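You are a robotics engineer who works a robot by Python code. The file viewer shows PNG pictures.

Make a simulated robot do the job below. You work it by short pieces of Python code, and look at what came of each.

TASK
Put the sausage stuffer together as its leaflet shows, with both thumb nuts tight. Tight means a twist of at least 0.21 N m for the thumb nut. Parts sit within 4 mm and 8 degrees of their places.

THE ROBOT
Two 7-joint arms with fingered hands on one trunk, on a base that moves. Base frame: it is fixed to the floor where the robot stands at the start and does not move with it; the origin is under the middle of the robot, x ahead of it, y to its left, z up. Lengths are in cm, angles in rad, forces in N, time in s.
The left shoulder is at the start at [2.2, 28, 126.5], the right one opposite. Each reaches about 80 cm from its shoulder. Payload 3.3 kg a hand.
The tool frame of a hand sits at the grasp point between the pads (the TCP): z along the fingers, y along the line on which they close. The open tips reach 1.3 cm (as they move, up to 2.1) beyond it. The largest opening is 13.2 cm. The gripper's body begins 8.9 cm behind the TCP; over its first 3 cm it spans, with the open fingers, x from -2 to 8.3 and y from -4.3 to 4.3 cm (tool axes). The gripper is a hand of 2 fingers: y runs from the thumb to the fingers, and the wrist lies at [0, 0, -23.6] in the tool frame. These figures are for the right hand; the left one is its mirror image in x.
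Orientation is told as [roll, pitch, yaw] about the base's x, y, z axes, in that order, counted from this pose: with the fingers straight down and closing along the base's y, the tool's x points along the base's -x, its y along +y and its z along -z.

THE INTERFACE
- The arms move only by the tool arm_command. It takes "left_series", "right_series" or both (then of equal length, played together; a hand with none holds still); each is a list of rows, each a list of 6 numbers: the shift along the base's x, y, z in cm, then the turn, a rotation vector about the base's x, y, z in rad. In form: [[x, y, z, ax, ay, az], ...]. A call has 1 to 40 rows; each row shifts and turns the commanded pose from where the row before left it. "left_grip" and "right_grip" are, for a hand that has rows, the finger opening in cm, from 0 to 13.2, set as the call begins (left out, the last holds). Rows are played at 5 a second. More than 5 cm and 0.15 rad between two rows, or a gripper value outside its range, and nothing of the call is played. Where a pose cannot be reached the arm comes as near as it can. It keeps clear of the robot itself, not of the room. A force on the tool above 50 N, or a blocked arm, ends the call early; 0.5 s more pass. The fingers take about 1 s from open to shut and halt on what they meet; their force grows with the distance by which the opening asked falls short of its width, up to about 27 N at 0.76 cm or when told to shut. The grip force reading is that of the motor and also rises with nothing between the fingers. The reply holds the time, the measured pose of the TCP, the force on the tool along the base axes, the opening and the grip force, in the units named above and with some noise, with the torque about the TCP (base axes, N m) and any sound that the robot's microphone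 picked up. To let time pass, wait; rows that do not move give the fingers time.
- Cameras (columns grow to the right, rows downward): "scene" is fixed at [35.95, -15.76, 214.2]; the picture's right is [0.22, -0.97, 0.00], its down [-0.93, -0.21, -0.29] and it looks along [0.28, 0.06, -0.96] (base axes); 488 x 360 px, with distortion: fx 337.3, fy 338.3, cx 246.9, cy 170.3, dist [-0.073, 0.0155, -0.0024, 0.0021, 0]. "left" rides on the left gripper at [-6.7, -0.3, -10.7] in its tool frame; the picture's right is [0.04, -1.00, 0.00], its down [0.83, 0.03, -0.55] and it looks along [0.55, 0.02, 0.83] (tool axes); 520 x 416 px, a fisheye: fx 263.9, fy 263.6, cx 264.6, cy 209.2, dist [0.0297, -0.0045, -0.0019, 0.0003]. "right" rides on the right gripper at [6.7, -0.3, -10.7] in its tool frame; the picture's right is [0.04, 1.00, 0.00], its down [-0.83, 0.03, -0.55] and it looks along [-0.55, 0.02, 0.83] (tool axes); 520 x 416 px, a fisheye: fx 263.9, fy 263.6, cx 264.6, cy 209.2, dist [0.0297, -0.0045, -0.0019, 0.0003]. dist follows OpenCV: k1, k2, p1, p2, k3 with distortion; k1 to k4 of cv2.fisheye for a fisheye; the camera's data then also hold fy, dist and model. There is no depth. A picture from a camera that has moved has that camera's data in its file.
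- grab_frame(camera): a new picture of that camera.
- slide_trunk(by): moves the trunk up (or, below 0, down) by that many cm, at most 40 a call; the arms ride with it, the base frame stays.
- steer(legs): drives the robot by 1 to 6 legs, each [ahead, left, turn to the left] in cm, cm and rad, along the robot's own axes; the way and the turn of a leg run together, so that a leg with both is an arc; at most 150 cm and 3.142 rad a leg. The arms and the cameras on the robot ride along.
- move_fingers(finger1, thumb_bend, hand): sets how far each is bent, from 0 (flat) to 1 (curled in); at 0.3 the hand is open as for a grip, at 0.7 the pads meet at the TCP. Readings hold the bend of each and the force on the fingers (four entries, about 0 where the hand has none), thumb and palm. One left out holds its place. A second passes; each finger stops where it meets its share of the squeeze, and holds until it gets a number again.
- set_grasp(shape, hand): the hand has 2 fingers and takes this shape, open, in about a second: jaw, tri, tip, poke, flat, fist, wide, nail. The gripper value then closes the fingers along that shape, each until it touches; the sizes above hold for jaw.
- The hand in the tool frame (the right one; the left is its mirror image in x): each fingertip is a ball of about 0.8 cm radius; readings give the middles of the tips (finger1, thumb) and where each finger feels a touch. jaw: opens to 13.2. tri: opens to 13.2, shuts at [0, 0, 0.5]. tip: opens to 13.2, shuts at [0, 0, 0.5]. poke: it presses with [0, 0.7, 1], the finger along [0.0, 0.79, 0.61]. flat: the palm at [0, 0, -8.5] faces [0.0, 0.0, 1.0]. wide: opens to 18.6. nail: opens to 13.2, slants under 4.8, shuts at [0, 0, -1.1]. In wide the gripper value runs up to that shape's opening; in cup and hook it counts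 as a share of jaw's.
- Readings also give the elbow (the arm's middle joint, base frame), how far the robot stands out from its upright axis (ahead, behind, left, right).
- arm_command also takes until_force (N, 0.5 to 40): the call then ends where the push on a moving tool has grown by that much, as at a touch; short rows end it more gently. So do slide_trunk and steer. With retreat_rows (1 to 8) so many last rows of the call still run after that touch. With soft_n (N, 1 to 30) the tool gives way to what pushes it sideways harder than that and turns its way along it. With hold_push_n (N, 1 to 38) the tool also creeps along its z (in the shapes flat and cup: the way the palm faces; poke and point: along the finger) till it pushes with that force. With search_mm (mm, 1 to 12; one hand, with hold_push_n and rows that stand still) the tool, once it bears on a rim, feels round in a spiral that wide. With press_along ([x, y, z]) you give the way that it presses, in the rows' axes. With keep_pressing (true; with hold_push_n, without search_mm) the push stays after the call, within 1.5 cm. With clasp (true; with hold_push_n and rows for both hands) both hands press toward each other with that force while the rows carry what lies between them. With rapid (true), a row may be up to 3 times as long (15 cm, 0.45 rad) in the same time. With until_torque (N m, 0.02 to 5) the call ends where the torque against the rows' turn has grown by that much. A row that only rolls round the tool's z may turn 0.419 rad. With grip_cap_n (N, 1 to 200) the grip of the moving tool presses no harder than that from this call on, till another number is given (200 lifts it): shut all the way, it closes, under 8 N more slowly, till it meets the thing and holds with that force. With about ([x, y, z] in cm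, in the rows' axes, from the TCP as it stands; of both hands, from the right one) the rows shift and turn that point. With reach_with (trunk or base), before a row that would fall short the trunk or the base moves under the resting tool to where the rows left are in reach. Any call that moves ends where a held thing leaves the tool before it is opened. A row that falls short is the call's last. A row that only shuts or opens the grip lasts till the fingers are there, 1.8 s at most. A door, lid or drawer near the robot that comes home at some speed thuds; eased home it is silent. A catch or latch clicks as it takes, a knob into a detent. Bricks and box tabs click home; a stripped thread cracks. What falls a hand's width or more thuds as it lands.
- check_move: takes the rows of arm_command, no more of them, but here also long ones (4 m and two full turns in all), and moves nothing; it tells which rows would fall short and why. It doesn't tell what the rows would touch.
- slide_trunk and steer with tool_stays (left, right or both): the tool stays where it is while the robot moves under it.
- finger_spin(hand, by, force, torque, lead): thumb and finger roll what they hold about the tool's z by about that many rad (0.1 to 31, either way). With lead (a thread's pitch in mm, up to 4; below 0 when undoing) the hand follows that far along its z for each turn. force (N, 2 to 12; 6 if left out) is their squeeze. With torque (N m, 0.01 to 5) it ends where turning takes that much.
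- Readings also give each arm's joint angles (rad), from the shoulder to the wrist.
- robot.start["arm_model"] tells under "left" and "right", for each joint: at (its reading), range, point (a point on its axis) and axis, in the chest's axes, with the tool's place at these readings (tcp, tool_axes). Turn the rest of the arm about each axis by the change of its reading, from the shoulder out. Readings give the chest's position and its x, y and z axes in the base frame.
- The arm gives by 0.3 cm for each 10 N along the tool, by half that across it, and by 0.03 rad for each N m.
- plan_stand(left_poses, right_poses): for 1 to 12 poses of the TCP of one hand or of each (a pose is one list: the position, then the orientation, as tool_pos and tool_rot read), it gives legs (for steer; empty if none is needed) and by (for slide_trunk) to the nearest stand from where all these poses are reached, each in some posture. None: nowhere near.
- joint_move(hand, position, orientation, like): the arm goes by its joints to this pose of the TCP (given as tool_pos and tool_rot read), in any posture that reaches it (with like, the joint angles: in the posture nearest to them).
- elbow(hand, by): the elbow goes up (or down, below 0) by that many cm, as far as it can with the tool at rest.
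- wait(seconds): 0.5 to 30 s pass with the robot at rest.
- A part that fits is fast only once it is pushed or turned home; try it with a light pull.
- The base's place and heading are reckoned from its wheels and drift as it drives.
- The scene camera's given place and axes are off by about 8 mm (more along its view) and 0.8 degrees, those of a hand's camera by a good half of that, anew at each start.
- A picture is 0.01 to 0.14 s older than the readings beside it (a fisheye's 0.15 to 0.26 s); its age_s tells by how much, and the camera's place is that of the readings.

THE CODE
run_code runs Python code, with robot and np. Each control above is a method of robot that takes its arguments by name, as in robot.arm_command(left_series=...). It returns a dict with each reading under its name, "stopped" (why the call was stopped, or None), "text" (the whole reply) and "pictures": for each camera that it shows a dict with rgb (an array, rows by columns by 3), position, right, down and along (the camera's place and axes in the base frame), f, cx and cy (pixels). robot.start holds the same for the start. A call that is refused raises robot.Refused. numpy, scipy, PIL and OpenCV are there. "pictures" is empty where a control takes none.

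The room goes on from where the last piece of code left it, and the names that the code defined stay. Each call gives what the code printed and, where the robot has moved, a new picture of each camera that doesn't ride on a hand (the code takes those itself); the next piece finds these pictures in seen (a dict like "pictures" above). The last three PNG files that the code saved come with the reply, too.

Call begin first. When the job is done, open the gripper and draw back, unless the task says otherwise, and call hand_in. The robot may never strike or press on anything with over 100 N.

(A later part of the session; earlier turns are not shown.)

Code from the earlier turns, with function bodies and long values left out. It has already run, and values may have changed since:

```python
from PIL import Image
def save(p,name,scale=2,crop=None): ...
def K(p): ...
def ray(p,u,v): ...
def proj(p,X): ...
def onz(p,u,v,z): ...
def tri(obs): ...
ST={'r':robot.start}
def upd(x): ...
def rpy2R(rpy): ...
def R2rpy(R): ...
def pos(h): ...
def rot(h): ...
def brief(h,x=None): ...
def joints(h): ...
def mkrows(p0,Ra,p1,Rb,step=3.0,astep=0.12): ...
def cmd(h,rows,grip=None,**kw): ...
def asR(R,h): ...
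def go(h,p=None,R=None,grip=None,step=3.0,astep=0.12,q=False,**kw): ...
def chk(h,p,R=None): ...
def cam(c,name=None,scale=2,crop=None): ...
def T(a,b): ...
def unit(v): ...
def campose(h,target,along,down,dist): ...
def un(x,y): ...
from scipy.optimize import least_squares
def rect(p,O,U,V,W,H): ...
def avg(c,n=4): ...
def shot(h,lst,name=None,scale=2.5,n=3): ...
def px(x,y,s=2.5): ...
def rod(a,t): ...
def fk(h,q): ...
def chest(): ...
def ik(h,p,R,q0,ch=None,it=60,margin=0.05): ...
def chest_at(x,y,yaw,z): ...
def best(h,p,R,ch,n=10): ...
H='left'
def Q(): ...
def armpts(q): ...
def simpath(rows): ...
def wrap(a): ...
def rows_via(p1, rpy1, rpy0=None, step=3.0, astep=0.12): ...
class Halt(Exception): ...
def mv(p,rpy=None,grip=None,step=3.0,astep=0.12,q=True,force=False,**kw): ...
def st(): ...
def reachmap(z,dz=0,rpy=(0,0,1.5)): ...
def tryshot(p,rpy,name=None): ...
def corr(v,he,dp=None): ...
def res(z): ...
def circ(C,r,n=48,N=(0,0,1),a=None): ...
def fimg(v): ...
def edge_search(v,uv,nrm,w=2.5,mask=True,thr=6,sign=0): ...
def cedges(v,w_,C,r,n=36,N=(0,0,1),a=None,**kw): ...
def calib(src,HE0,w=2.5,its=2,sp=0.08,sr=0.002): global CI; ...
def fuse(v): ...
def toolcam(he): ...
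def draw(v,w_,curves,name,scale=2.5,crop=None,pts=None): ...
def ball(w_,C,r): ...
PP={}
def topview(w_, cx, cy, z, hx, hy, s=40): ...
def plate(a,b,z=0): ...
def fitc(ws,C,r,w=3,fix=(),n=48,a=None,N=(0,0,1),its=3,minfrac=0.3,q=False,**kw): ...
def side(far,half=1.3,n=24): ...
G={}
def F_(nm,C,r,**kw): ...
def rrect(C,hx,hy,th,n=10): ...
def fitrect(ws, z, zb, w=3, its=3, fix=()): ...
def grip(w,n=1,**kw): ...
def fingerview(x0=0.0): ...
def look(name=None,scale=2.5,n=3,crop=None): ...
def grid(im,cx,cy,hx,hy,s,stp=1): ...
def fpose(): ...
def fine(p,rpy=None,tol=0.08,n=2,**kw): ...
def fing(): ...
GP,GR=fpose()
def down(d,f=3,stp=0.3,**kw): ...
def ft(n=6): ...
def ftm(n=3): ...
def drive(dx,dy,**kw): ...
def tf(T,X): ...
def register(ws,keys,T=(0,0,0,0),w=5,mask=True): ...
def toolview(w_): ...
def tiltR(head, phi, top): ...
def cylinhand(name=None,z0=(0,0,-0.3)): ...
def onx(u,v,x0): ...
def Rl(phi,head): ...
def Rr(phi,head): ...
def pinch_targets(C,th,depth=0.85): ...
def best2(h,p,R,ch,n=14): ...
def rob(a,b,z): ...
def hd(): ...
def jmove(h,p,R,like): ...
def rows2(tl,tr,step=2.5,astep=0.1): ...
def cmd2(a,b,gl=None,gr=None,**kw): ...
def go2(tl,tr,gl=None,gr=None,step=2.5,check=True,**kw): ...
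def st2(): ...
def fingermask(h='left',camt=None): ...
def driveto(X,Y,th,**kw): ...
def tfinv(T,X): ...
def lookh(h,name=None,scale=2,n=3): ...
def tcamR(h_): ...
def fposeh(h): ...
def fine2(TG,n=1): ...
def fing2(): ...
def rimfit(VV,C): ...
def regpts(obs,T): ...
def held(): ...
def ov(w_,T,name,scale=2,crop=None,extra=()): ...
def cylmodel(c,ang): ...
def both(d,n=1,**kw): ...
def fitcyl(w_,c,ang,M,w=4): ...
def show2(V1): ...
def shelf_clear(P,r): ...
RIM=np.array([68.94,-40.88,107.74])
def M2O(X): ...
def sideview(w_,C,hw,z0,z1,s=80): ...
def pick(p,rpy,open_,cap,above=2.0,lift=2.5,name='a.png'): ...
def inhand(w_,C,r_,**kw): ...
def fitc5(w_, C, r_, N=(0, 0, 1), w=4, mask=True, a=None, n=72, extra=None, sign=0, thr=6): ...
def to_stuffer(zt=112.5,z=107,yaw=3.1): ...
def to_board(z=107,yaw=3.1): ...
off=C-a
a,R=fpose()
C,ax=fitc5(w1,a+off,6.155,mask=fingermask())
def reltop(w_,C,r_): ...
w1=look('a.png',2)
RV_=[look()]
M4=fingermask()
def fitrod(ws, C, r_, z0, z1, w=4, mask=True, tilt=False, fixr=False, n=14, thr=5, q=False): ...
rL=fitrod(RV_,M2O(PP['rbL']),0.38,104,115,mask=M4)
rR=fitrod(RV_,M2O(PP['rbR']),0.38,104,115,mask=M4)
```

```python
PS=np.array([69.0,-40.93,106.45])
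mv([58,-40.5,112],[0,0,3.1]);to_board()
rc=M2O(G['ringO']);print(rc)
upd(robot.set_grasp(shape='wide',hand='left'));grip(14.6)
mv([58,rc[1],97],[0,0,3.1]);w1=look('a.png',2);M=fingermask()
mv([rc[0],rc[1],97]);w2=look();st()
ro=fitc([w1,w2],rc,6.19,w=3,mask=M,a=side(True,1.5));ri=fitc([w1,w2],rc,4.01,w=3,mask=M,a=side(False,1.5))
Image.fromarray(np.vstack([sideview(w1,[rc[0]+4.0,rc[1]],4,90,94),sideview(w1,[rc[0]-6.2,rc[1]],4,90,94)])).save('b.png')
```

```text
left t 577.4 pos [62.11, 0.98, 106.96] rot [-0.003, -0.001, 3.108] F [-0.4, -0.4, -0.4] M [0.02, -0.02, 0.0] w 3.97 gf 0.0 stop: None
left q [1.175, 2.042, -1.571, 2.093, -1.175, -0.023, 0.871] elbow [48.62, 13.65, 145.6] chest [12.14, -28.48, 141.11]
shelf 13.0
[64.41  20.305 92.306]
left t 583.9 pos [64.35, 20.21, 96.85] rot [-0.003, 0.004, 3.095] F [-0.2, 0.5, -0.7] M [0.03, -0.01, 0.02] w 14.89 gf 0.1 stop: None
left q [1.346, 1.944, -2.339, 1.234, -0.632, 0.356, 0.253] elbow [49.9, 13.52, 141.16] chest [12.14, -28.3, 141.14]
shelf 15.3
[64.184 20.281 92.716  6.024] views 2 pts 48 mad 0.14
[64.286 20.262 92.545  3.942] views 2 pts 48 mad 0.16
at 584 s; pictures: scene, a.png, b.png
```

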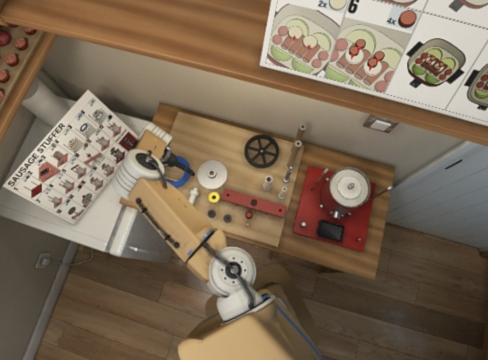

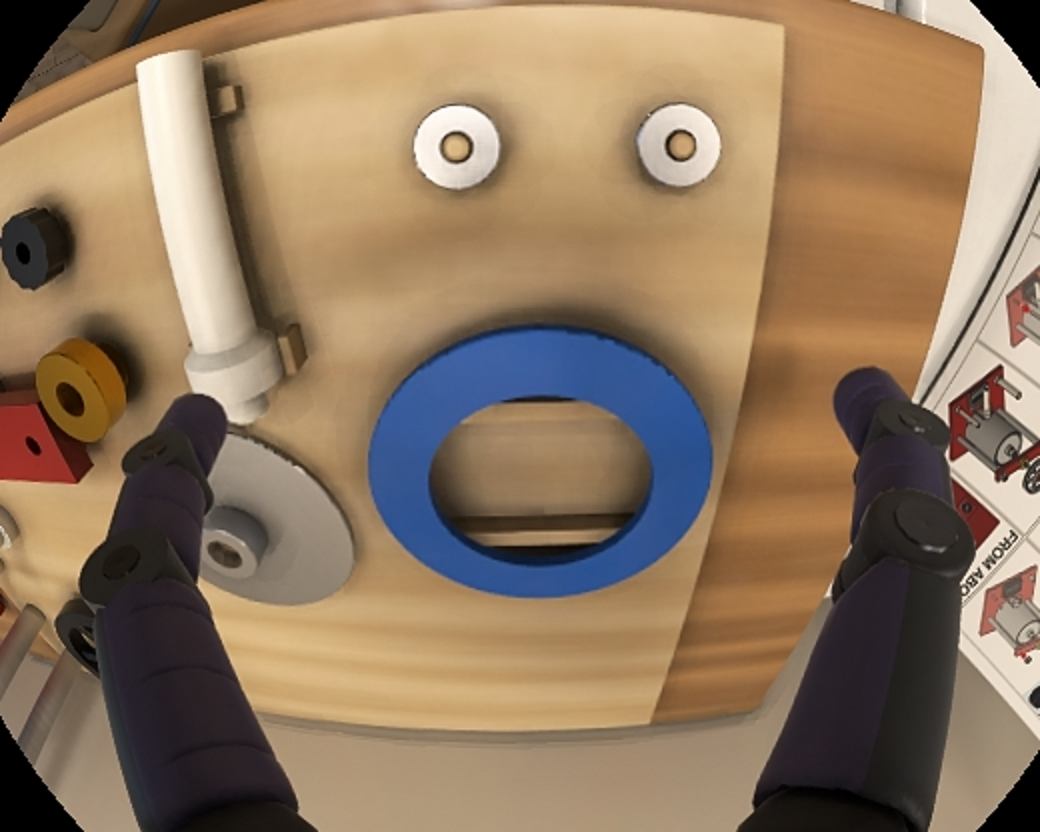

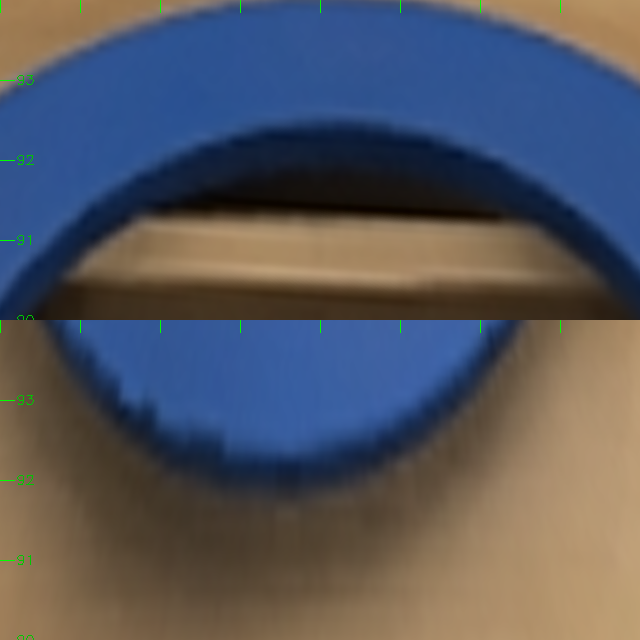

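```python
ro=fitc([w1,w2],rc,6.19,w=3,mask=M,n=60,fix=(3,));ri=fitc([w1,w2],rc,4.01,w=3,mask=M,a=side(False,1.7),fix=(3,))
rc=0.5*(ro+ri)[:3]
upd(robot.set_grasp(shape='jaw',hand='left'))
w1=pick([rc[0],rc[1]-0.08,92.6],[0,0,3.1],13.2,7)
def ringpose(w_,C): return fitc5(w_,C,6.19,mask=fingermask(),a=np.r_[np.linspace(-1.2,1.2,30),np.linspace(1.94,4.34,30)],extra=[(0,4.01,np.linspace(1.5,4.78,36),0)])
a,R=fpose();C,ax=ringpose(w1,a+[0,0,92.33-GP[2]]);off=C-a;print('offset',off)
```

```text
[64.369 20.261 92.355  6.19 ] views 2 pts 120 mad 0.27
[64.371 20.291 92.485  4.01 ] views 2 pts 48 mad 0.21
fine [64.522 20.198 94.692] err [-0.152 -0.002 -0.092] rot [-0.     0.    -0.004]
at [64.267 20.143 92.376] want [64.37  20.196 92.6  ]
w 12.22 gf 7.3 tips [[-0.05, 6.78, 0.56], [0.04, -6.9, 0.51]] ff [6.2, 0.0, 0.0, 0.0, 5.7, 0.0] F [-0.3, -1.1, 1.6] M [0.05, -0.03, -0.03] ['left_touch: [[-0.05, 6.26, 0.41], [0.07, -6.12, 0.37]]']
w 12.21 gf 7.1 tips [[-0.05, 6.78, 0.56], [0.04, -6.9, 0.51]] ff [6.0, 0.0, 0.0, 0.0, 6.0, 0.0] F [-0.7, 0.7, 0.3] M [-0.01, -0.01, 0.0] ['left_touch: [[0.01, 6.17, 0.42], [0.08, -6.26, 0.27]]']
F [-0.1, -0.14, -0.44]
circle [64.49  20.134 94.764] tilt [-0.004  0.01 ] [60, 31] 0.13
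offset [ 0.13   0.034 -0.193]
at 592 s; pictures: scene, a.png
```

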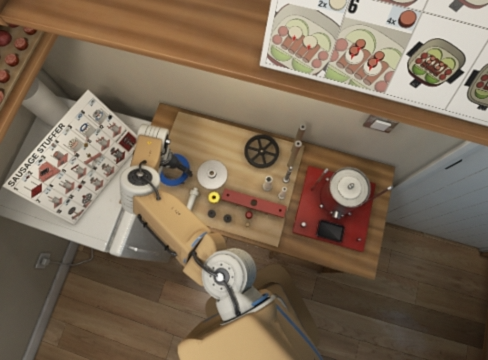

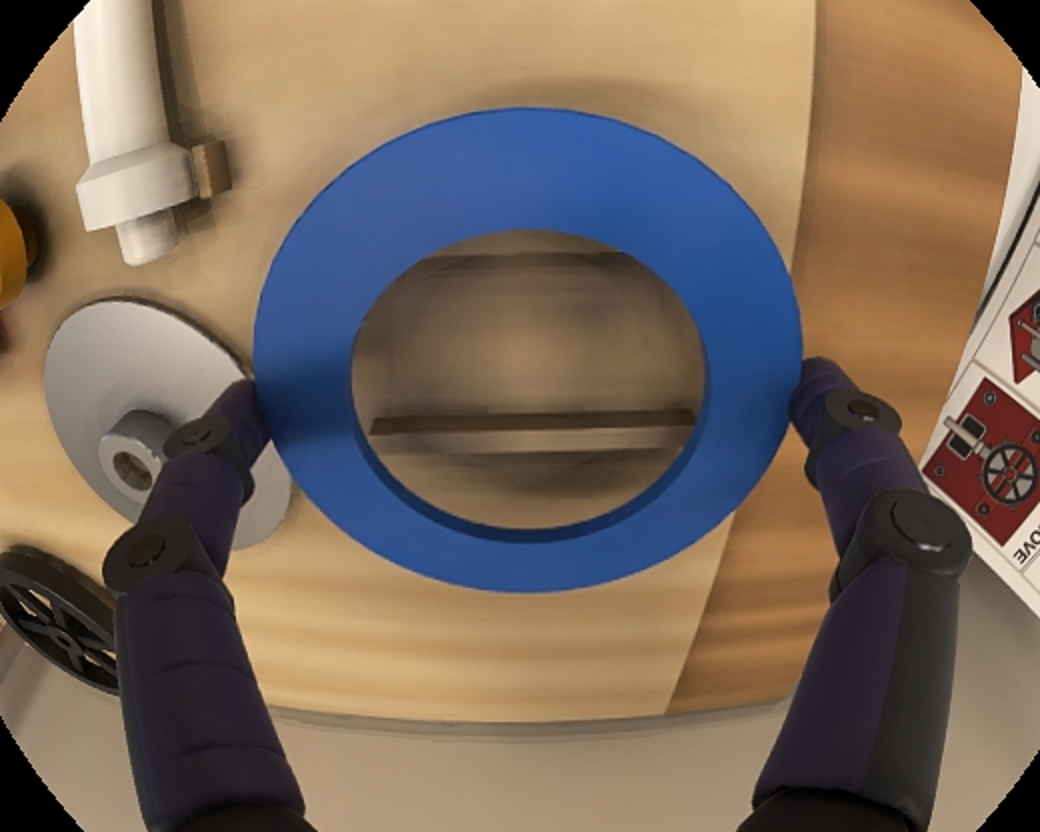

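```python
mv([63,15,104]);to_stuffer(112.6)
tg=np.array([68.96,-40.91,0])-off*[1,1,0]
mv(tg+[0,0,112.6],step=1.5,until_force=3);mv(tg+[0,0,109.6],step=0.8,until_force=3);fine(tg+[0,0,109.6],n=1)
w1=look('a.png',2);a,R=fpose();C,ax=ringpose(w1,a+off)
def studxy(w_,z0=107.3,z1=108.7,r_=0.77):
    top=fitc([w_],[PS[0],PS[1],106.95],3.755,w=3,a=side(False,1.5),mask=fingermask(),fix=(2,3));return top
r2=fitc([w1],RIM,6.45,w=3,sign=1,n=72,mask=fingermask(),fix=(2,3),minfrac=0.1)
draw(w1,w1,[circ(r2[:3],6.45,90),circ([PS[0],PS[1],110.3],0.5,16),circ([PS[0],PS[1],106.95],0.77,16),circ([PS[0],PS[1],106.95],3.755,60)],'b.png',2.5);
```

```text
left t 603.1 pos [57.88, -40.29, 112.29] rot [-0.001, 0.001, 3.094] F [0.2, -0.3, -0.6] M [0.02, 0.02, 0.04] w 12.22 gf 6.7 stop: None
left q [1.909, 0.607, -2.0, 1.815, -1.279, 0.211, 1.991] elbow [61.54, -20.48, 148.1] chest [12.12, -28.75, 140.75]
shelf 4.1
fine [ 68.862 -40.975 109.832] err [-0.032  0.032 -0.232] rot [-0.004  0.005 -0.001]
circle [ 69.075 -40.901 109.581] tilt [0.    0.027] [60, 31] 0.17
[ 68.928 -40.894 107.74    6.45 ] views 1 pts 18 mad 0.12
at 613 s; pictures: scene, a.png, b.png
```

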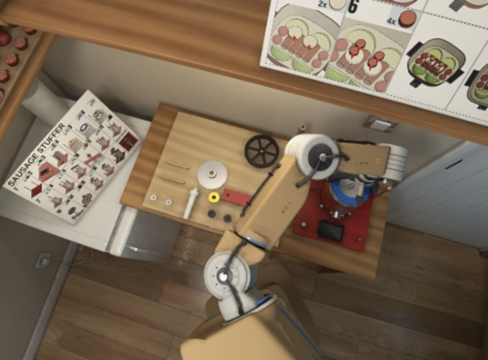

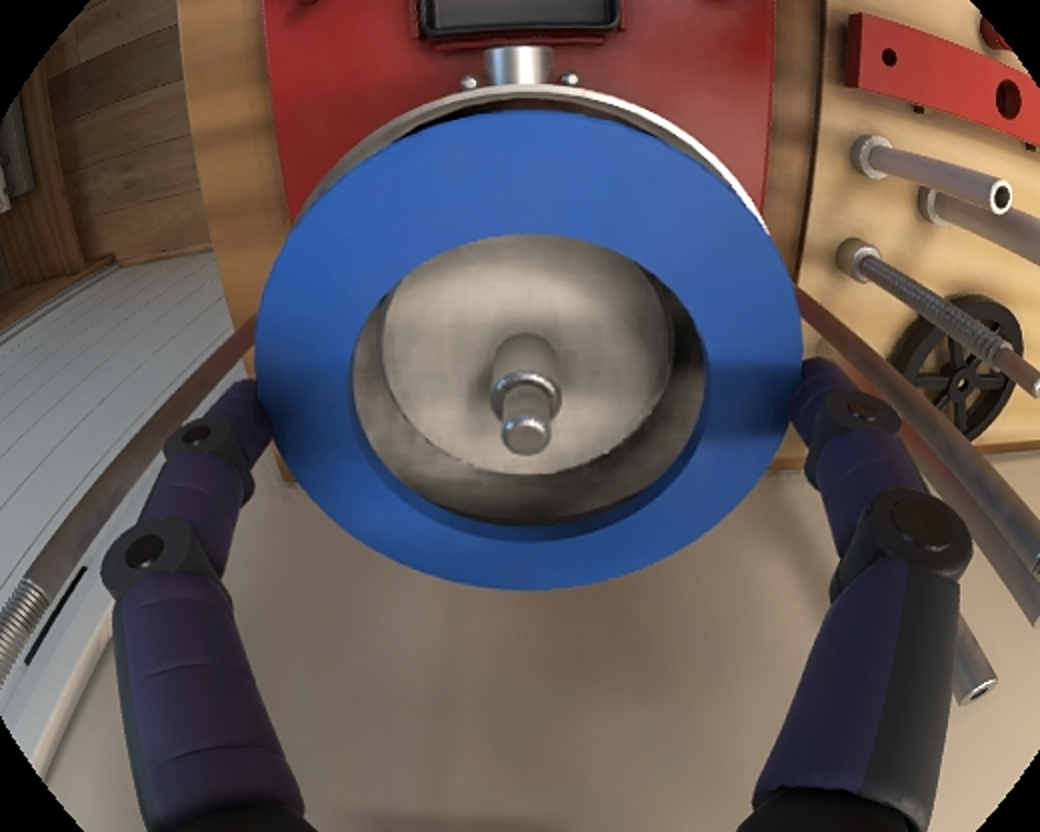

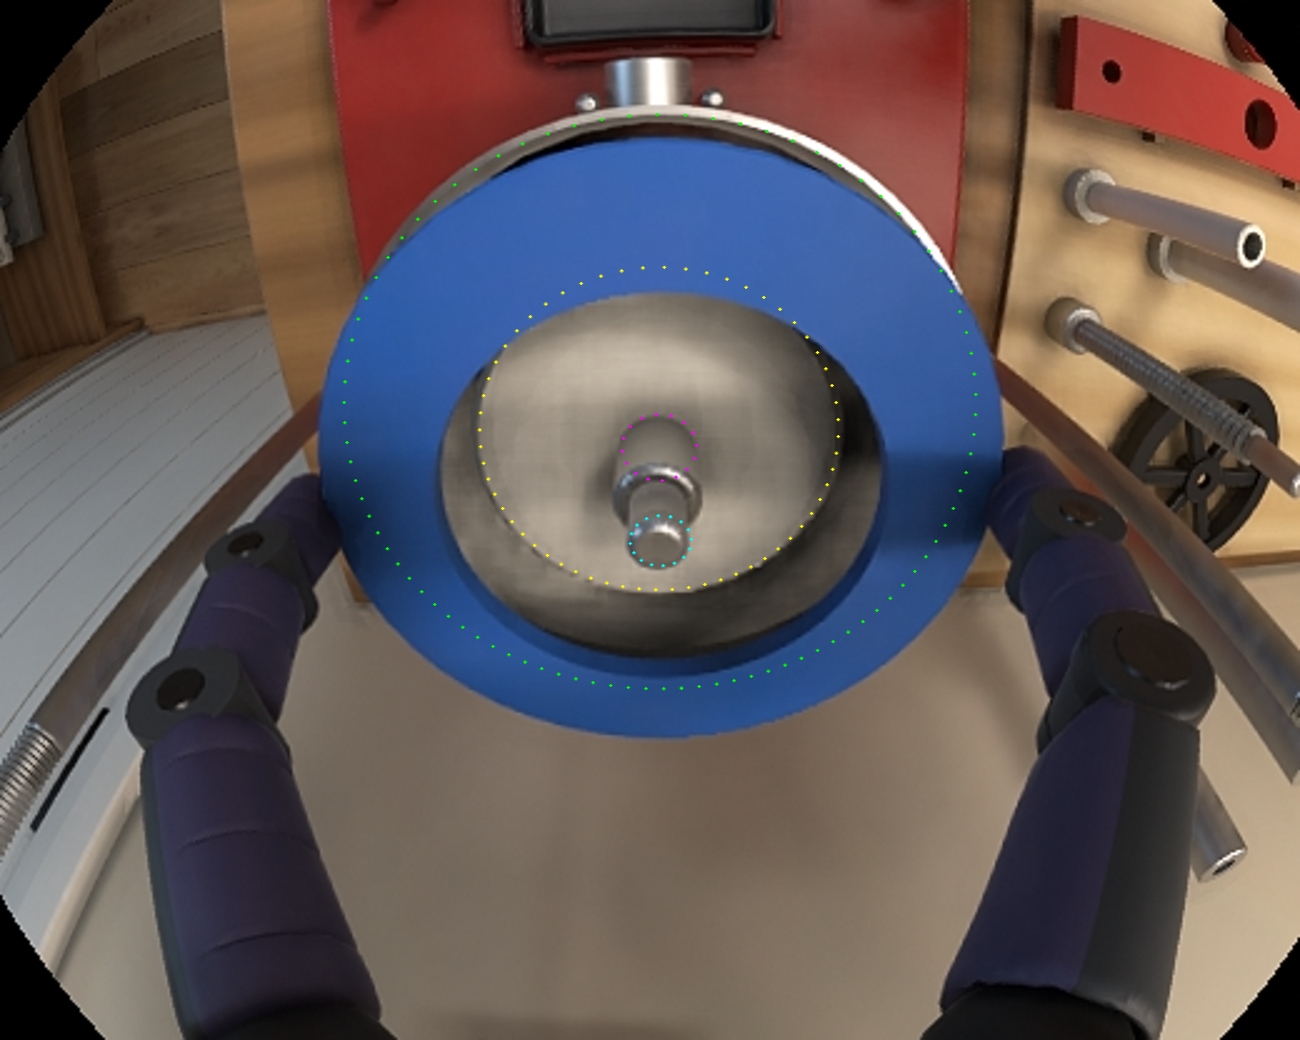

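```python
cmd(H,[[-0.03,0,-0.2,0,0,0]]*3+[[0,0,-0.15,0,0,0]]*3,until_force=2.5);print(ST['r']['stopped'],fpose()[0]);fing()
w1=look();a,R=fpose();C,ax=ringpose(w1,a+off)
r2=fitc([w1],RIM,6.45,w=3,sign=1,n=72,mask=fingermask(),fix=(2,3),minfrac=0.1)
draw(w1,w1,[circ(r2[:3],6.45,90),circ([PS[0],PS[1],110.3],0.5,16),circ([PS[0],PS[1],106.95],0.77,16),circ([PS[0],PS[1],106.95],3.755,60)],'b.png',2);
```

```text
stopped in row 6 (left hand): the force on the tool changed by as much as was asked; the commanded pose now lies on the row's line, as far along as the tool got [ 68.588 -41.075 109.13 ]
w 12.13 gf 6.9 tips [[-0.09, 6.75, 0.58], [-0.06, -6.86, 0.52]] ff [6.0, 0.0, 0.0, 0.0, 6.3, 0.1] F [0.3, -0.2, 0.3] M [0.03, 0.0, -0.02] ['left_touch: [[-0.01, 6.23, 0.42], [0.15, -6.24, 0.39]]', "stopped in row 6 (left hand): the force on the tool changed by as much as was asked; the commanded pose now lies on the row's line, as far along as the tool got"]
circle [ 68.785 -40.999 108.905] tilt [0.002 0.028] [59, 32] 0.19
[ 68.925 -40.776 107.74    6.45 ] views 1 pts 15 mad 0.44
at 615 s; pictures: scene, b.png
```

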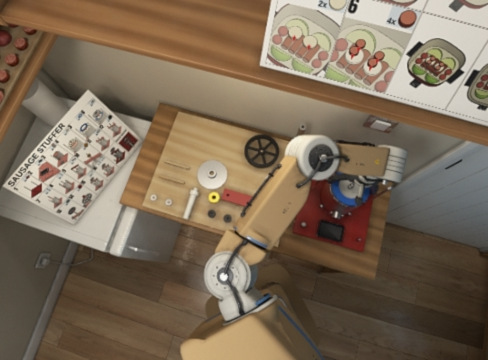

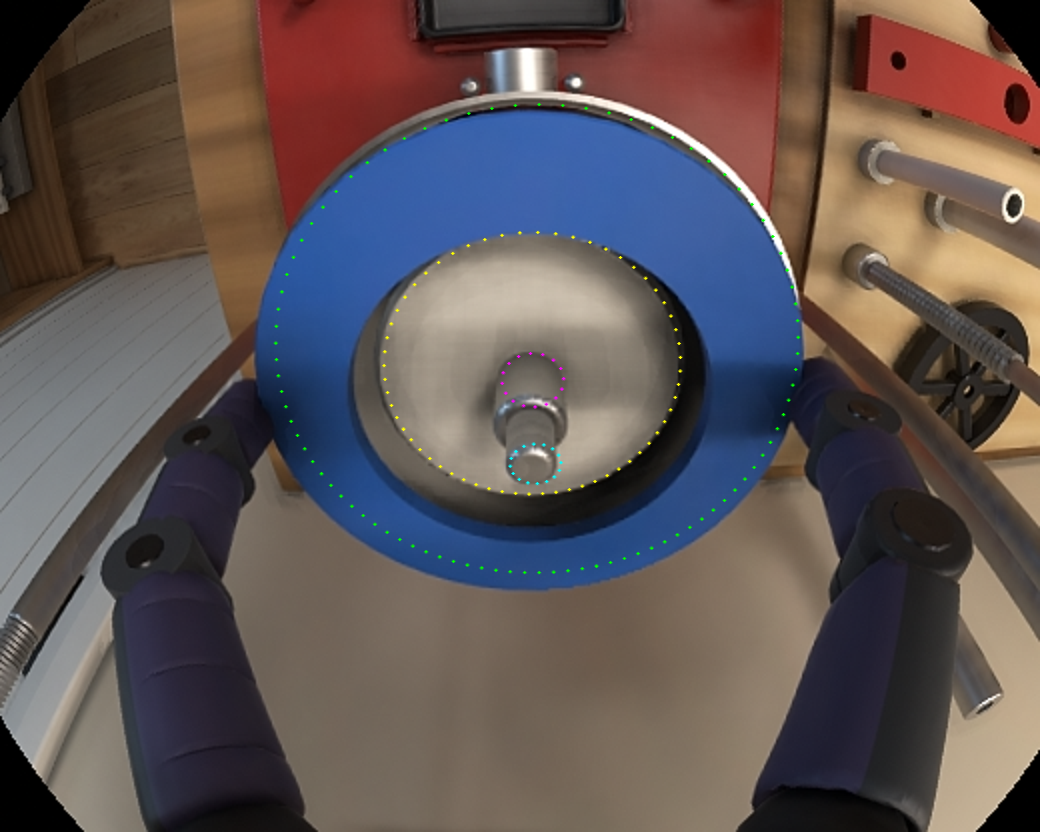

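```python
for k in range(5):
    d=np.array([68.97,-40.96])-C[:2]
    if np.linalg.norm(d)<0.07: break
    cmd(H,[[0.8*d[0],0.8*d[1],0.06 if k==0 else 0,0,0,0]]);w1=look();a,R=fpose();C,ax=ringpose(w1,a+off)
x=grip(13.2,3);fing();print([l_ for l_ in x['text'].split('\n')][-6:])
mv(pos(H)+[0,0,2.5],step=1);w1=look('a.png',2.5)
C,ax=ringpose(w1,[69,-40.93,107.05])
```

```text
circle [ 69.042 -40.875 108.901] tilt [0.001 0.029] [59, 33] 0.21
circle [ 69.049 -40.93  108.808] tilt [0.001 0.031] [59, 33] 0.21
circle [ 68.998 -40.959 108.817] tilt [0.002 0.031] [59, 33] 0.19
w 13.19 gf 0.0 tips [[-0.01, 7.4, 0.55], [0.03, -7.35, 0.47]] ff [0.0, 0.0, 0.0, 0.0, 0.0, 0.0] F [-0.4, 0.3, 0.8] M [-0.02, 0.01, 0.02] []
["left joints allow a turn about the tool's z of: [4.712, -1.571]", 'trunk travel left (down, up): [-69.0, 7.1]', 'robot x, y, heading: [11.84, -28.46, -0.858]', 'stands out: [53.6, 30.2, 48.8, 53.4]', 'chest position: [12.37, -28.72, 140.79]', 'chest axes: [[0.6531, -0.7572, -0.0047], [0.7573, 0.6531, 0.0], [0.0031, -0.0036, 1.0]]']
circle [ 69.056 -40.948 107.719] tilt [-0.076 -0.068] [59, 36] 0.2
at 621 s; pictures: scene, a.png
```

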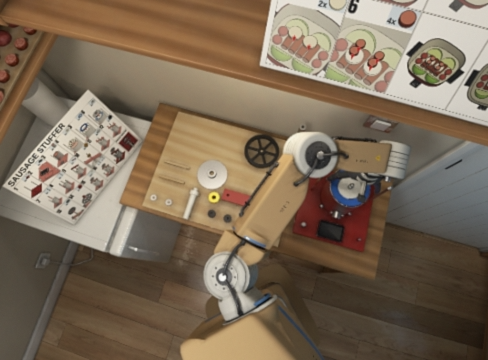

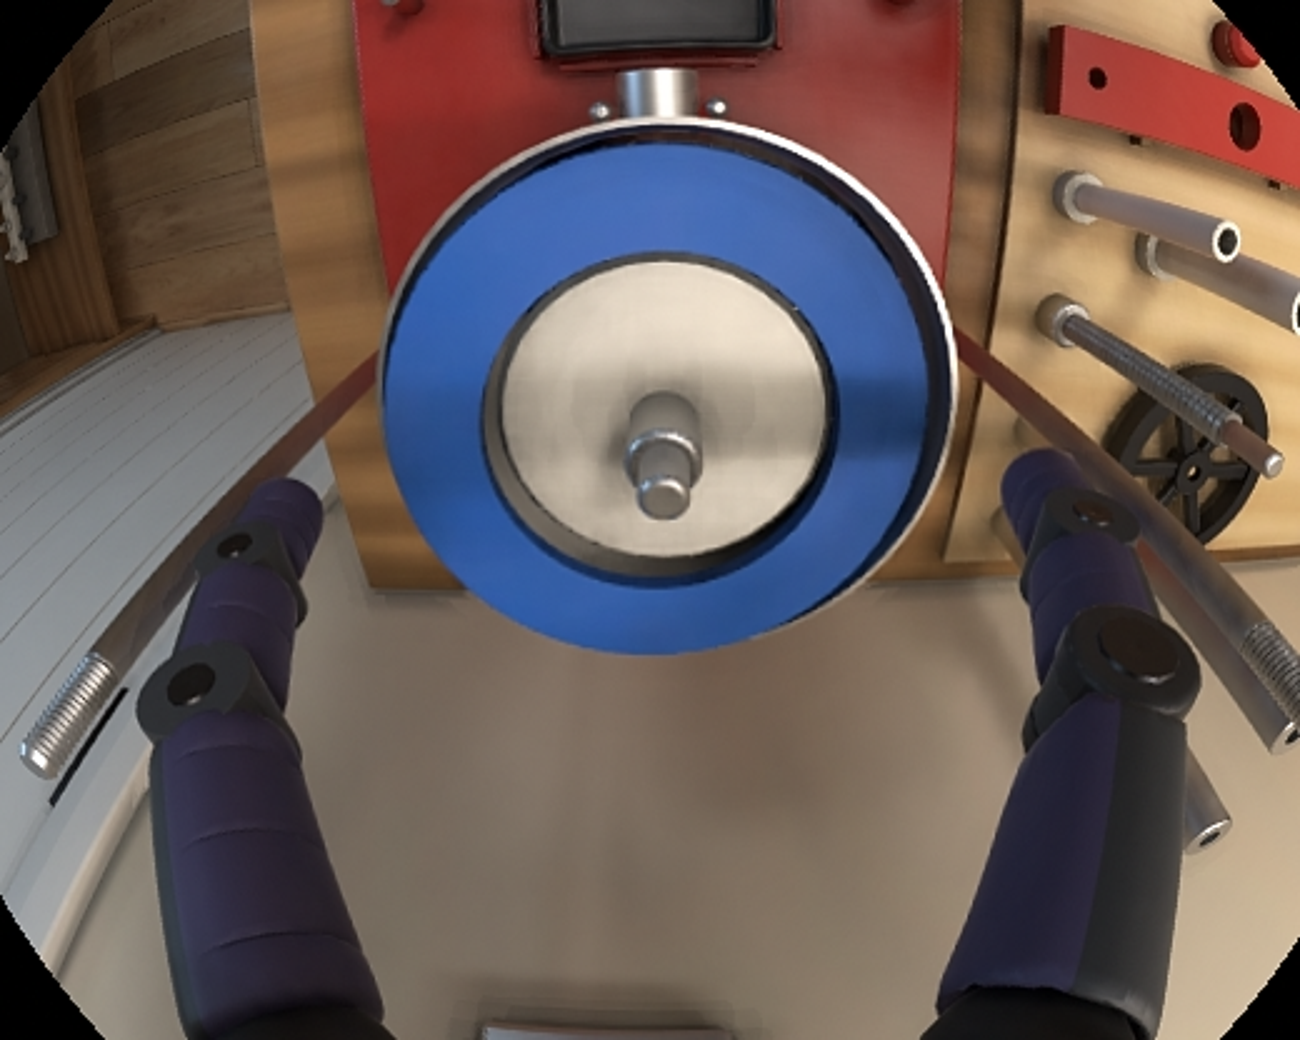

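```python
u_=unit([0.068,-0.076,0]);c0=np.array([69.056,-40.948,0])
mv(c0+0.15*u_+[0,0,111.5],[0,0,np.pi+0.73]);mv(c0+0.15*u_+[0,0,109.2],step=0.6,until_force=2.5);fine(c0+0.15*u_+[0,0,109.2],n=1)
for k in range(8):
    x=cmd(H,[list(-0.13*u_)+[0,0,0]],until_force=3);w1=look();print(k,fpose()[0],x['left_finger forces'],x['left_ft_force'],x['stopped'])
    Cn,axn=ringpose(w1,C)
    if abs(Cn[2]-C[2])>0.25 or x['stopped']: break
save(w1,'a.png',2.5)
```

```text
fine [ 69.117 -41.01  109.197] err [ 0.039 -0.05   0.003] rot [ 0.003 -0.003  0.002]
0 [ 69.029 -40.844 109.277] [0.0, 0.1, 0.0, 0.1, 0.0, 0.0] [0.1, -0.2, -0.3] None
circle [ 68.973 -40.846 107.773] tilt [-0.075 -0.069] [60, 36] 0.19
1 [ 68.924 -40.842 109.156] [0.0, 0.0, 0.1, 0.0, 0.0, 0.0] [0.7, -0.4, 0.4] None
circle [ 69.003 -40.971 107.702] tilt [-0.077 -0.068] [60, 36] 0.18
2 [ 68.786 -40.6   109.203] [0.0, 0.0, 0.0, 0.0, 0.1, 0.0] [0.1, -1.0, -0.3] None
circle [ 68.912 -40.862 107.68 ] tilt [-0.078 -0.069] [58, 36] 0.17
3 [ 68.809 -40.564 109.255] [0.0, 0.0, 0.1, 0.0, 0.0, 0.1] [0.3, 0.5, 0.1] None
circle [ 68.983 -40.951 107.719] tilt [-0.075 -0.069] [58, 36] 0.17
4 [ 68.764 -40.441 109.236] [0.2, 0.1, 0.0, 0.1, 0.0, 0.0] [-0.5, -0.1, 0.1] None
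circle [ 69.05  -40.953 107.526] tilt [-0.01  -0.057] [48, 28] 0.47
5 [ 68.698 -40.386 109.201] [0.1, 0.0, 0.1, 0.0, 0.0, 0.1] [-1.1, -0.5, 0.0] None
circle [ 69.03  -41.065 107.5  ] tilt [ 0.01  -0.049] [45, 27] 0.46
6 [ 68.551 -40.316 109.093] [0.0, 0.0, 0.0, 0.0, 0.1, 0.0] [-0.3, -0.1, -0.5] None
circle [ 69.018 -40.905 108.   ] tilt [-0.006  0.045] [42, 19] 0.22
at 634 s; pictures: scene, a.png
```

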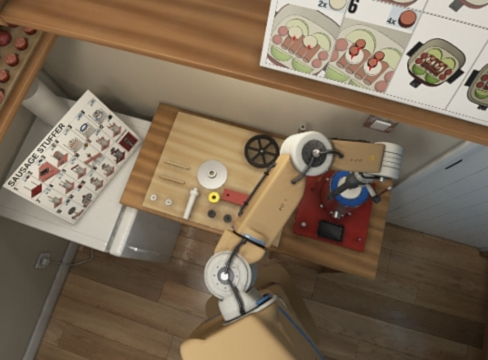

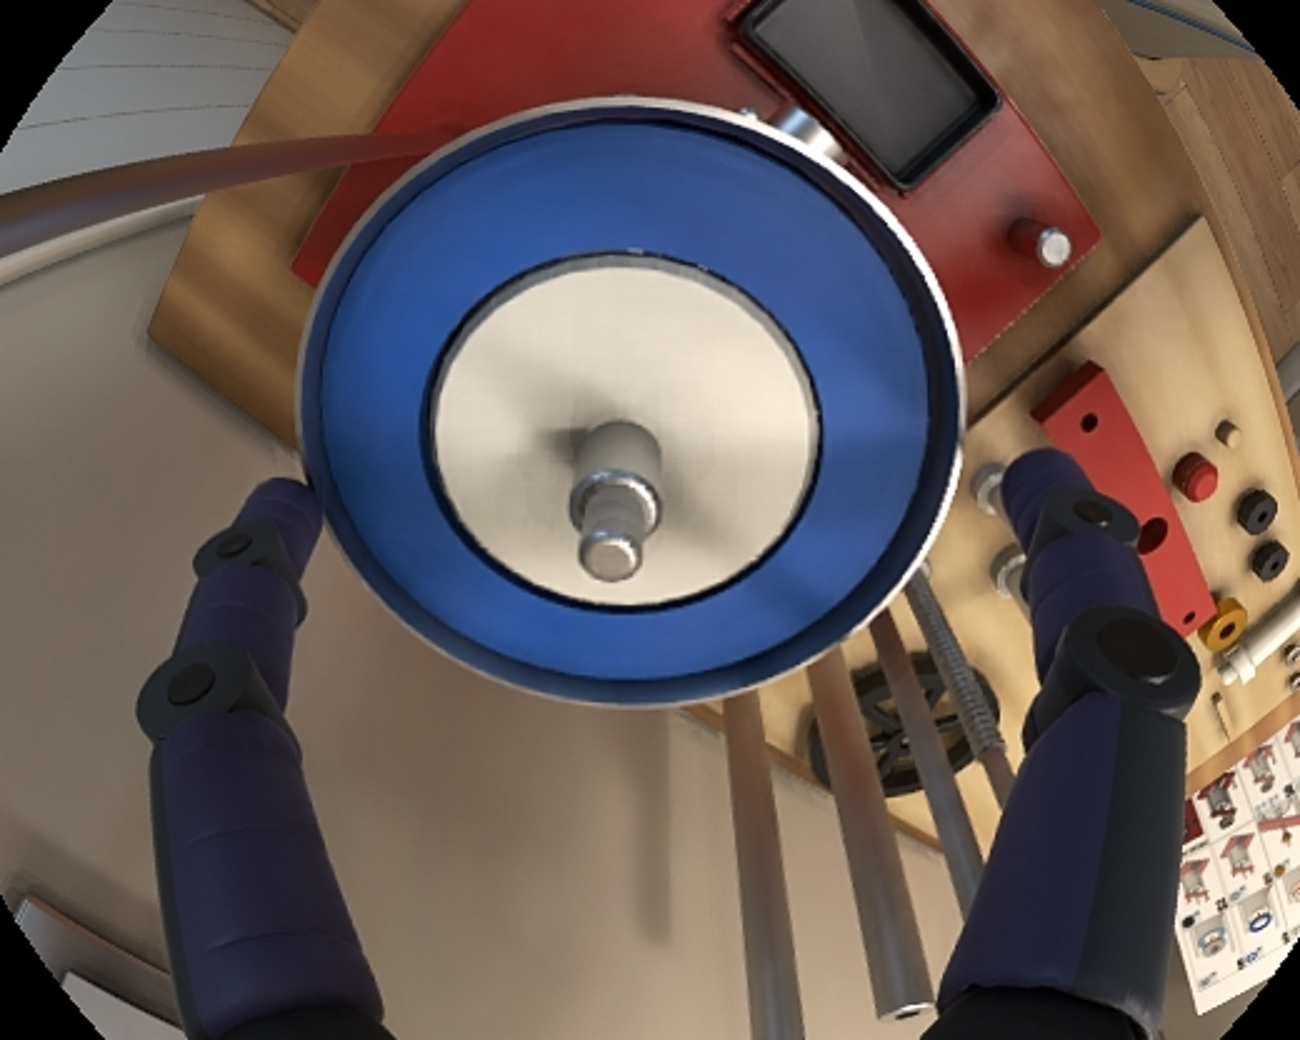

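```python
mv([68.9,-40.9,112],step=1);mv([68.9,-40.9,112],[0,0,3.1]);w1=look()
C,ax=fitc5(w1,[69,-40.9,107.02],6.19,w=3,mask=fingermask(),sign=-1,extra=[(0,4.01,np.linspace(0,6.28,60),1)],thr=3)
draw(w1,w1,[circ(C,6.19,60,N=ax),circ(C,4.01,40,N=ax)],'a.png',2)
grip(0.8);M1=None
RD=[w1]
mv([64,-44,113]);RD.append(look());M1=fingermask()
mv([64,-37.5,113]);RD.append(look('b.png',2))
mv([60,-41,113]);RD.append(look())
mv([68.5,-41,113]);RD.append(look())
rL=fitrod(RD[1:],M2O(PP['rbL']),0.39,108,115,mask=M1);rR=fitrod(RD[1:],M2O(PP['rbR']),0.39,108,115,mask=M1)
print('mid',0.5*(rL+rR)[:2],np.linalg.norm((rL-rR)[:2]))
```

```text
circle [ 69.047 -40.928 107.015] tilt [ 0.001 -0.007] [72, 60] 0.24
rod [ 69.478 -31.07    0.4     0.      0.   ] [16, 0, 0, 22] 0.06
rod [ 68.611 -50.391   0.388   0.      0.   ] [0, 28, 0, 28] 0.05
mid [ 69.045 -40.731] 19.341248243319754
at 646 s; pictures: scene, a.png, b.png
```

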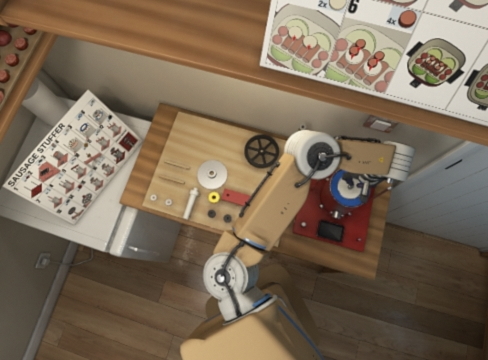

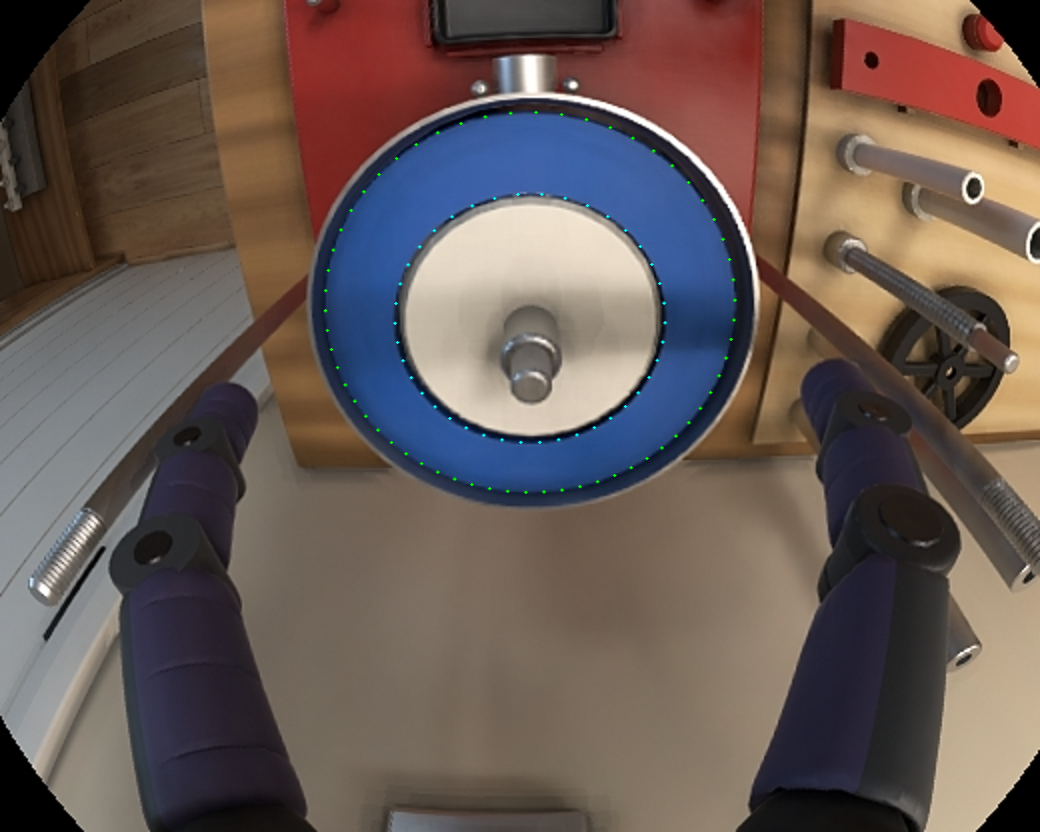

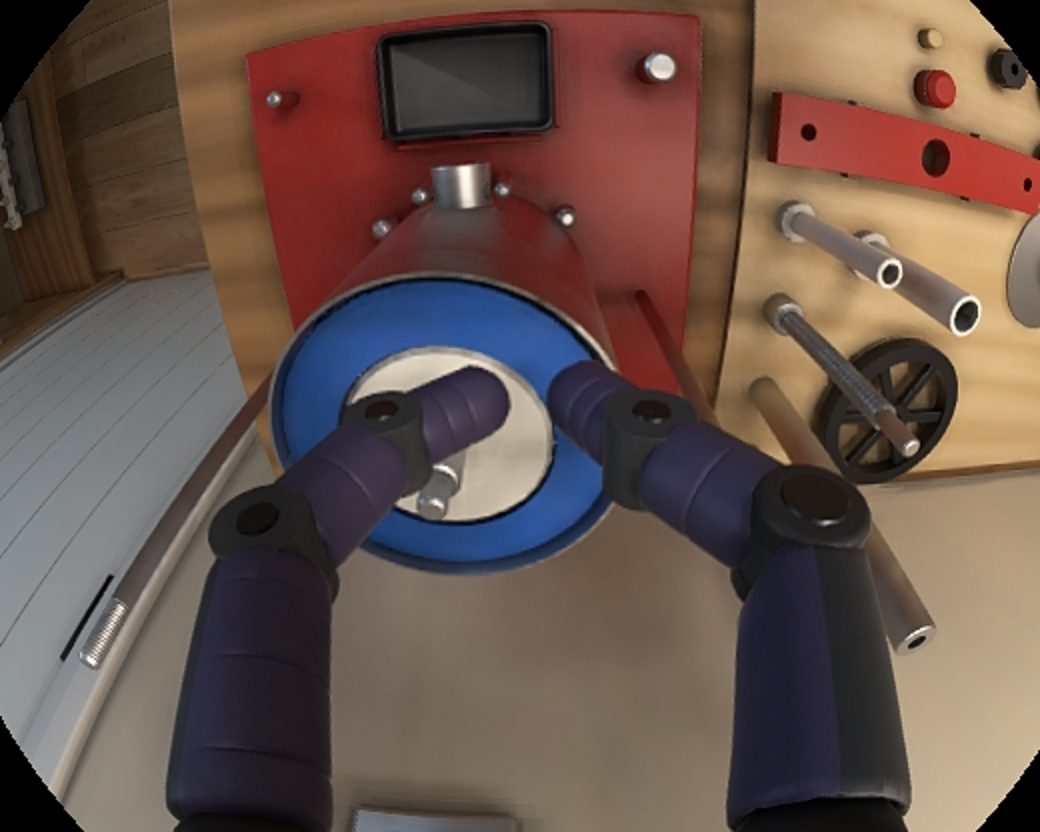

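```python
mv([60,-41,112.5],grip=4.8);to_board()
dc=M2O(G['boss']);mv([dc[0],dc[1],96.5]);w1=look();M=fingermask()
z1=fitc([w1],M2O(G['disc']),5.587,w=3,mask=M,fix=(2,3),n=60);z2=fitc([w1],dc,0.861,w=3,mask=M,fix=(2,3),n=24)
dc=0.5*(z1+z2)[:3]
w1=pick([dc[0],dc[1]-0.05,92.7],[0,0,3.1],4.6,20)
def discpose(w_,C): return fitc5(w_,C,5.587,mask=fingermask(),extra=[(1.53,0.861,np.linspace(0,6.28,24),0)])
a,R=fpose();C,ax=discpose(w1,a+[0,0,91.2-GP[2]]);off=C-a;print('offset',off)
```

```text
left t 655.0 pos [62.19, 0.84, 106.8] rot [0.001, 0.002, 3.102] F [-0.1, 0.0, -0.6] M [0.02, -0.02, 0.0] w 4.79 gf 0.2 stop: None
left q [1.248, 2.035, -1.628, 2.082, -1.194, -0.044, 0.853] elbow [48.7, 14.03, 145.12] chest [12.15, -28.45, 141.75]
shelf 13.3
[66.892  6.207 91.216  5.587] views 1 pts 40 mad 0.19
[66.937  6.213 92.788  0.861] views 1 pts 24 mad 0.12
fine [66.87   6.146 94.671] err [0.044 0.014 0.029] rot [ 0.002 -0.002 -0.   ]
at [66.885  6.246 92.686] want [66.915  6.16  92.7  ]
w 2.74 gf 8.9 tips [[0.01, 2.23, 0.52], [-0.05, -2.16, 0.42]] ff [11.8, 0.0, 0.0, 0.1, 11.5, 0.0] F [-0.1, 0.5, 0.5] M [0.0, 0.0, 0.02] ['left_touch: [[0.02, 1.71, 0.52], [0.09, -1.55, 0.39]]']
w 2.68 gf 20.4 tips [[0.01, 2.23, 0.52], [-0.06, -2.01, 0.39]] ff [17.9, 0.0, 0.0, 0.0, 16.8, 0.0] F [0.1, -0.2, -1.3] M [0.02, -0.01, 0.01] ['left_touch: [[-0.03, 1.75, 0.48], [0.18, -1.45, 0.41]]']
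F [0.03, -0.16, -1.31]
circle [66.953  6.143 93.801] tilt [0.007 0.007] [51, 23] 0.14
offset [ 0.073 -0.065 -1.408]
at 665 s; pictures: scene, a.png
```

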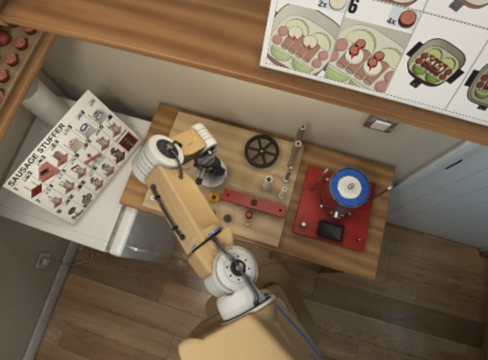

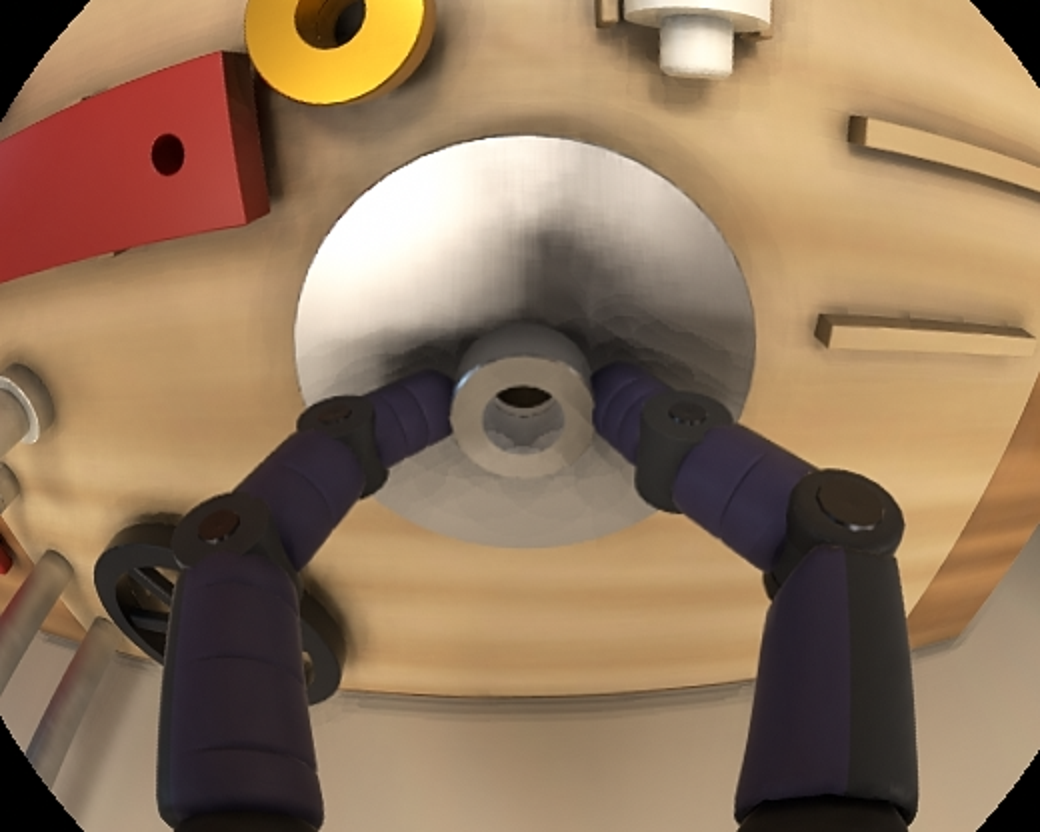

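```python
mv([65,4,104]);to_stuffer(113.0)
def rimxy(w_): return fitc([w_],RIM,6.45,w=3,sign=1,n=120,mask=fingermask(),fix=(2,3),minfrac=0.08)[:2]
tg=np.array([69.01,-40.93,0])-off*[1,1,0]
mv(tg+[0,0,113.0],step=1.5,until_force=3);fine(tg+[0,0,112.6],n=1)
w1=look('a.png',2);a,R=fpose();C,ax=discpose(w1,a+off);print('rel',C[:2]-rimxy(w1))
```

```text
left t 674.3 pos [58.06, -40.64, 113.0] rot [-0.003, 0.002, 3.102] F [0.6, 0.1, -2.1] M [0.0, 0.0, -0.01] w 2.68 gf 19.5 stop: None
left q [1.963, 0.576, -2.068, 1.803, -1.229, 0.253, 2.007] elbow [60.58, -20.84, 149.15] chest [12.1, -28.75, 140.52]
shelf 3.1
fine [ 68.859 -40.863 112.579] err [ 0.078 -0.003  0.021] rot [-0.    -0.001  0.009]
circle [ 68.846 -40.918 111.193] tilt [0.004 0.014] [46, 24] 0.14
[ 68.871 -40.809 107.74    6.45 ] views 1 pts 48 mad 0.14
rel [-0.025 -0.109]
at 682 s; pictures: scene, a.png
```

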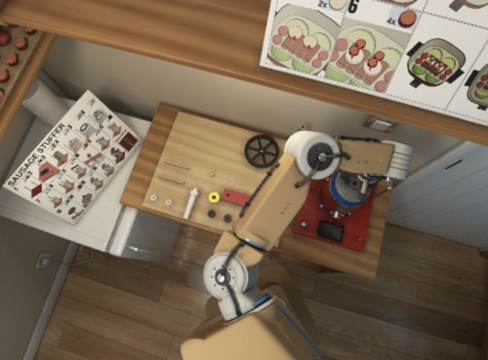

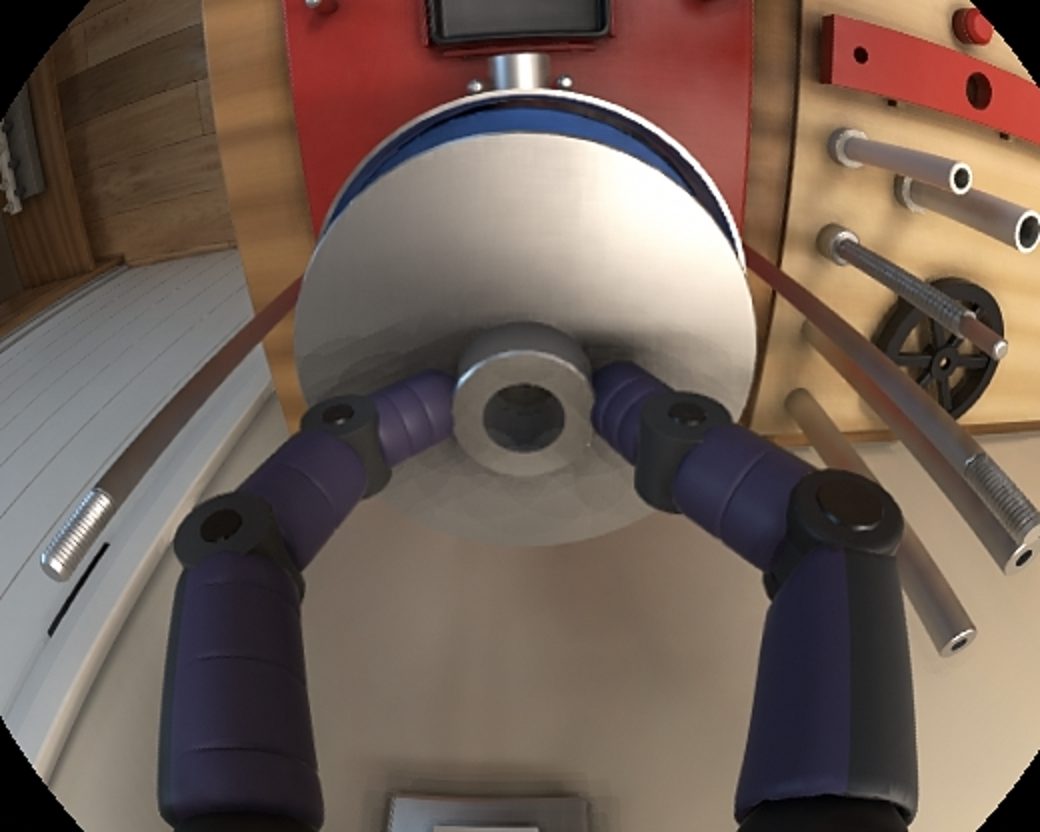

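```python
cmd(H,[[0.04,0.02,-0.45,0,0,0]]*3,until_force=3);print(ST['r']['stopped'])
w1=look();a,R=fpose();C,ax=discpose(w1,a+off);rel=C[:2]-rimxy(w1);print('rel',rel)
d=np.array([0.09,-0.05])-rel
x=cmd(H,[[d[0]/2,d[1]/2,-0.15,0,0,0]]*2+[[0,0,-0.25,0,0,0]]*10,until_force=3.5);print(x['stopped'],fpose()[0],x['left_ft_force'])
w1=look('a.png',2);a,R=fpose();C,ax=discpose(w1,a+off);rel=C[:2]-rimxy(w1);print('rel',rel)
```

```text
None
circle [ 69.06  -40.821 109.99 ] tilt [0.004 0.014] [45, 24] 0.15
[ 68.959 -40.866 107.74    6.45 ] views 1 pts 56 mad 0.08
rel [0.101 0.045]
stopped in row 12 (left hand): the force on the tool changed by as much as was asked; the commanded pose now lies on the row's line, as far along as the tool got [ 68.929 -40.94  109.032] [-0.7, 0.4, -0.2]
circle [ 68.953 -40.976 107.669] tilt [-0.002  0.011] [54, 17] 0.17
[ 68.894 -40.805 107.74    6.45 ] views 1 pts 91 mad 0.28
rel [ 0.059 -0.171]
at 687 s; pictures: scene, a.png
```

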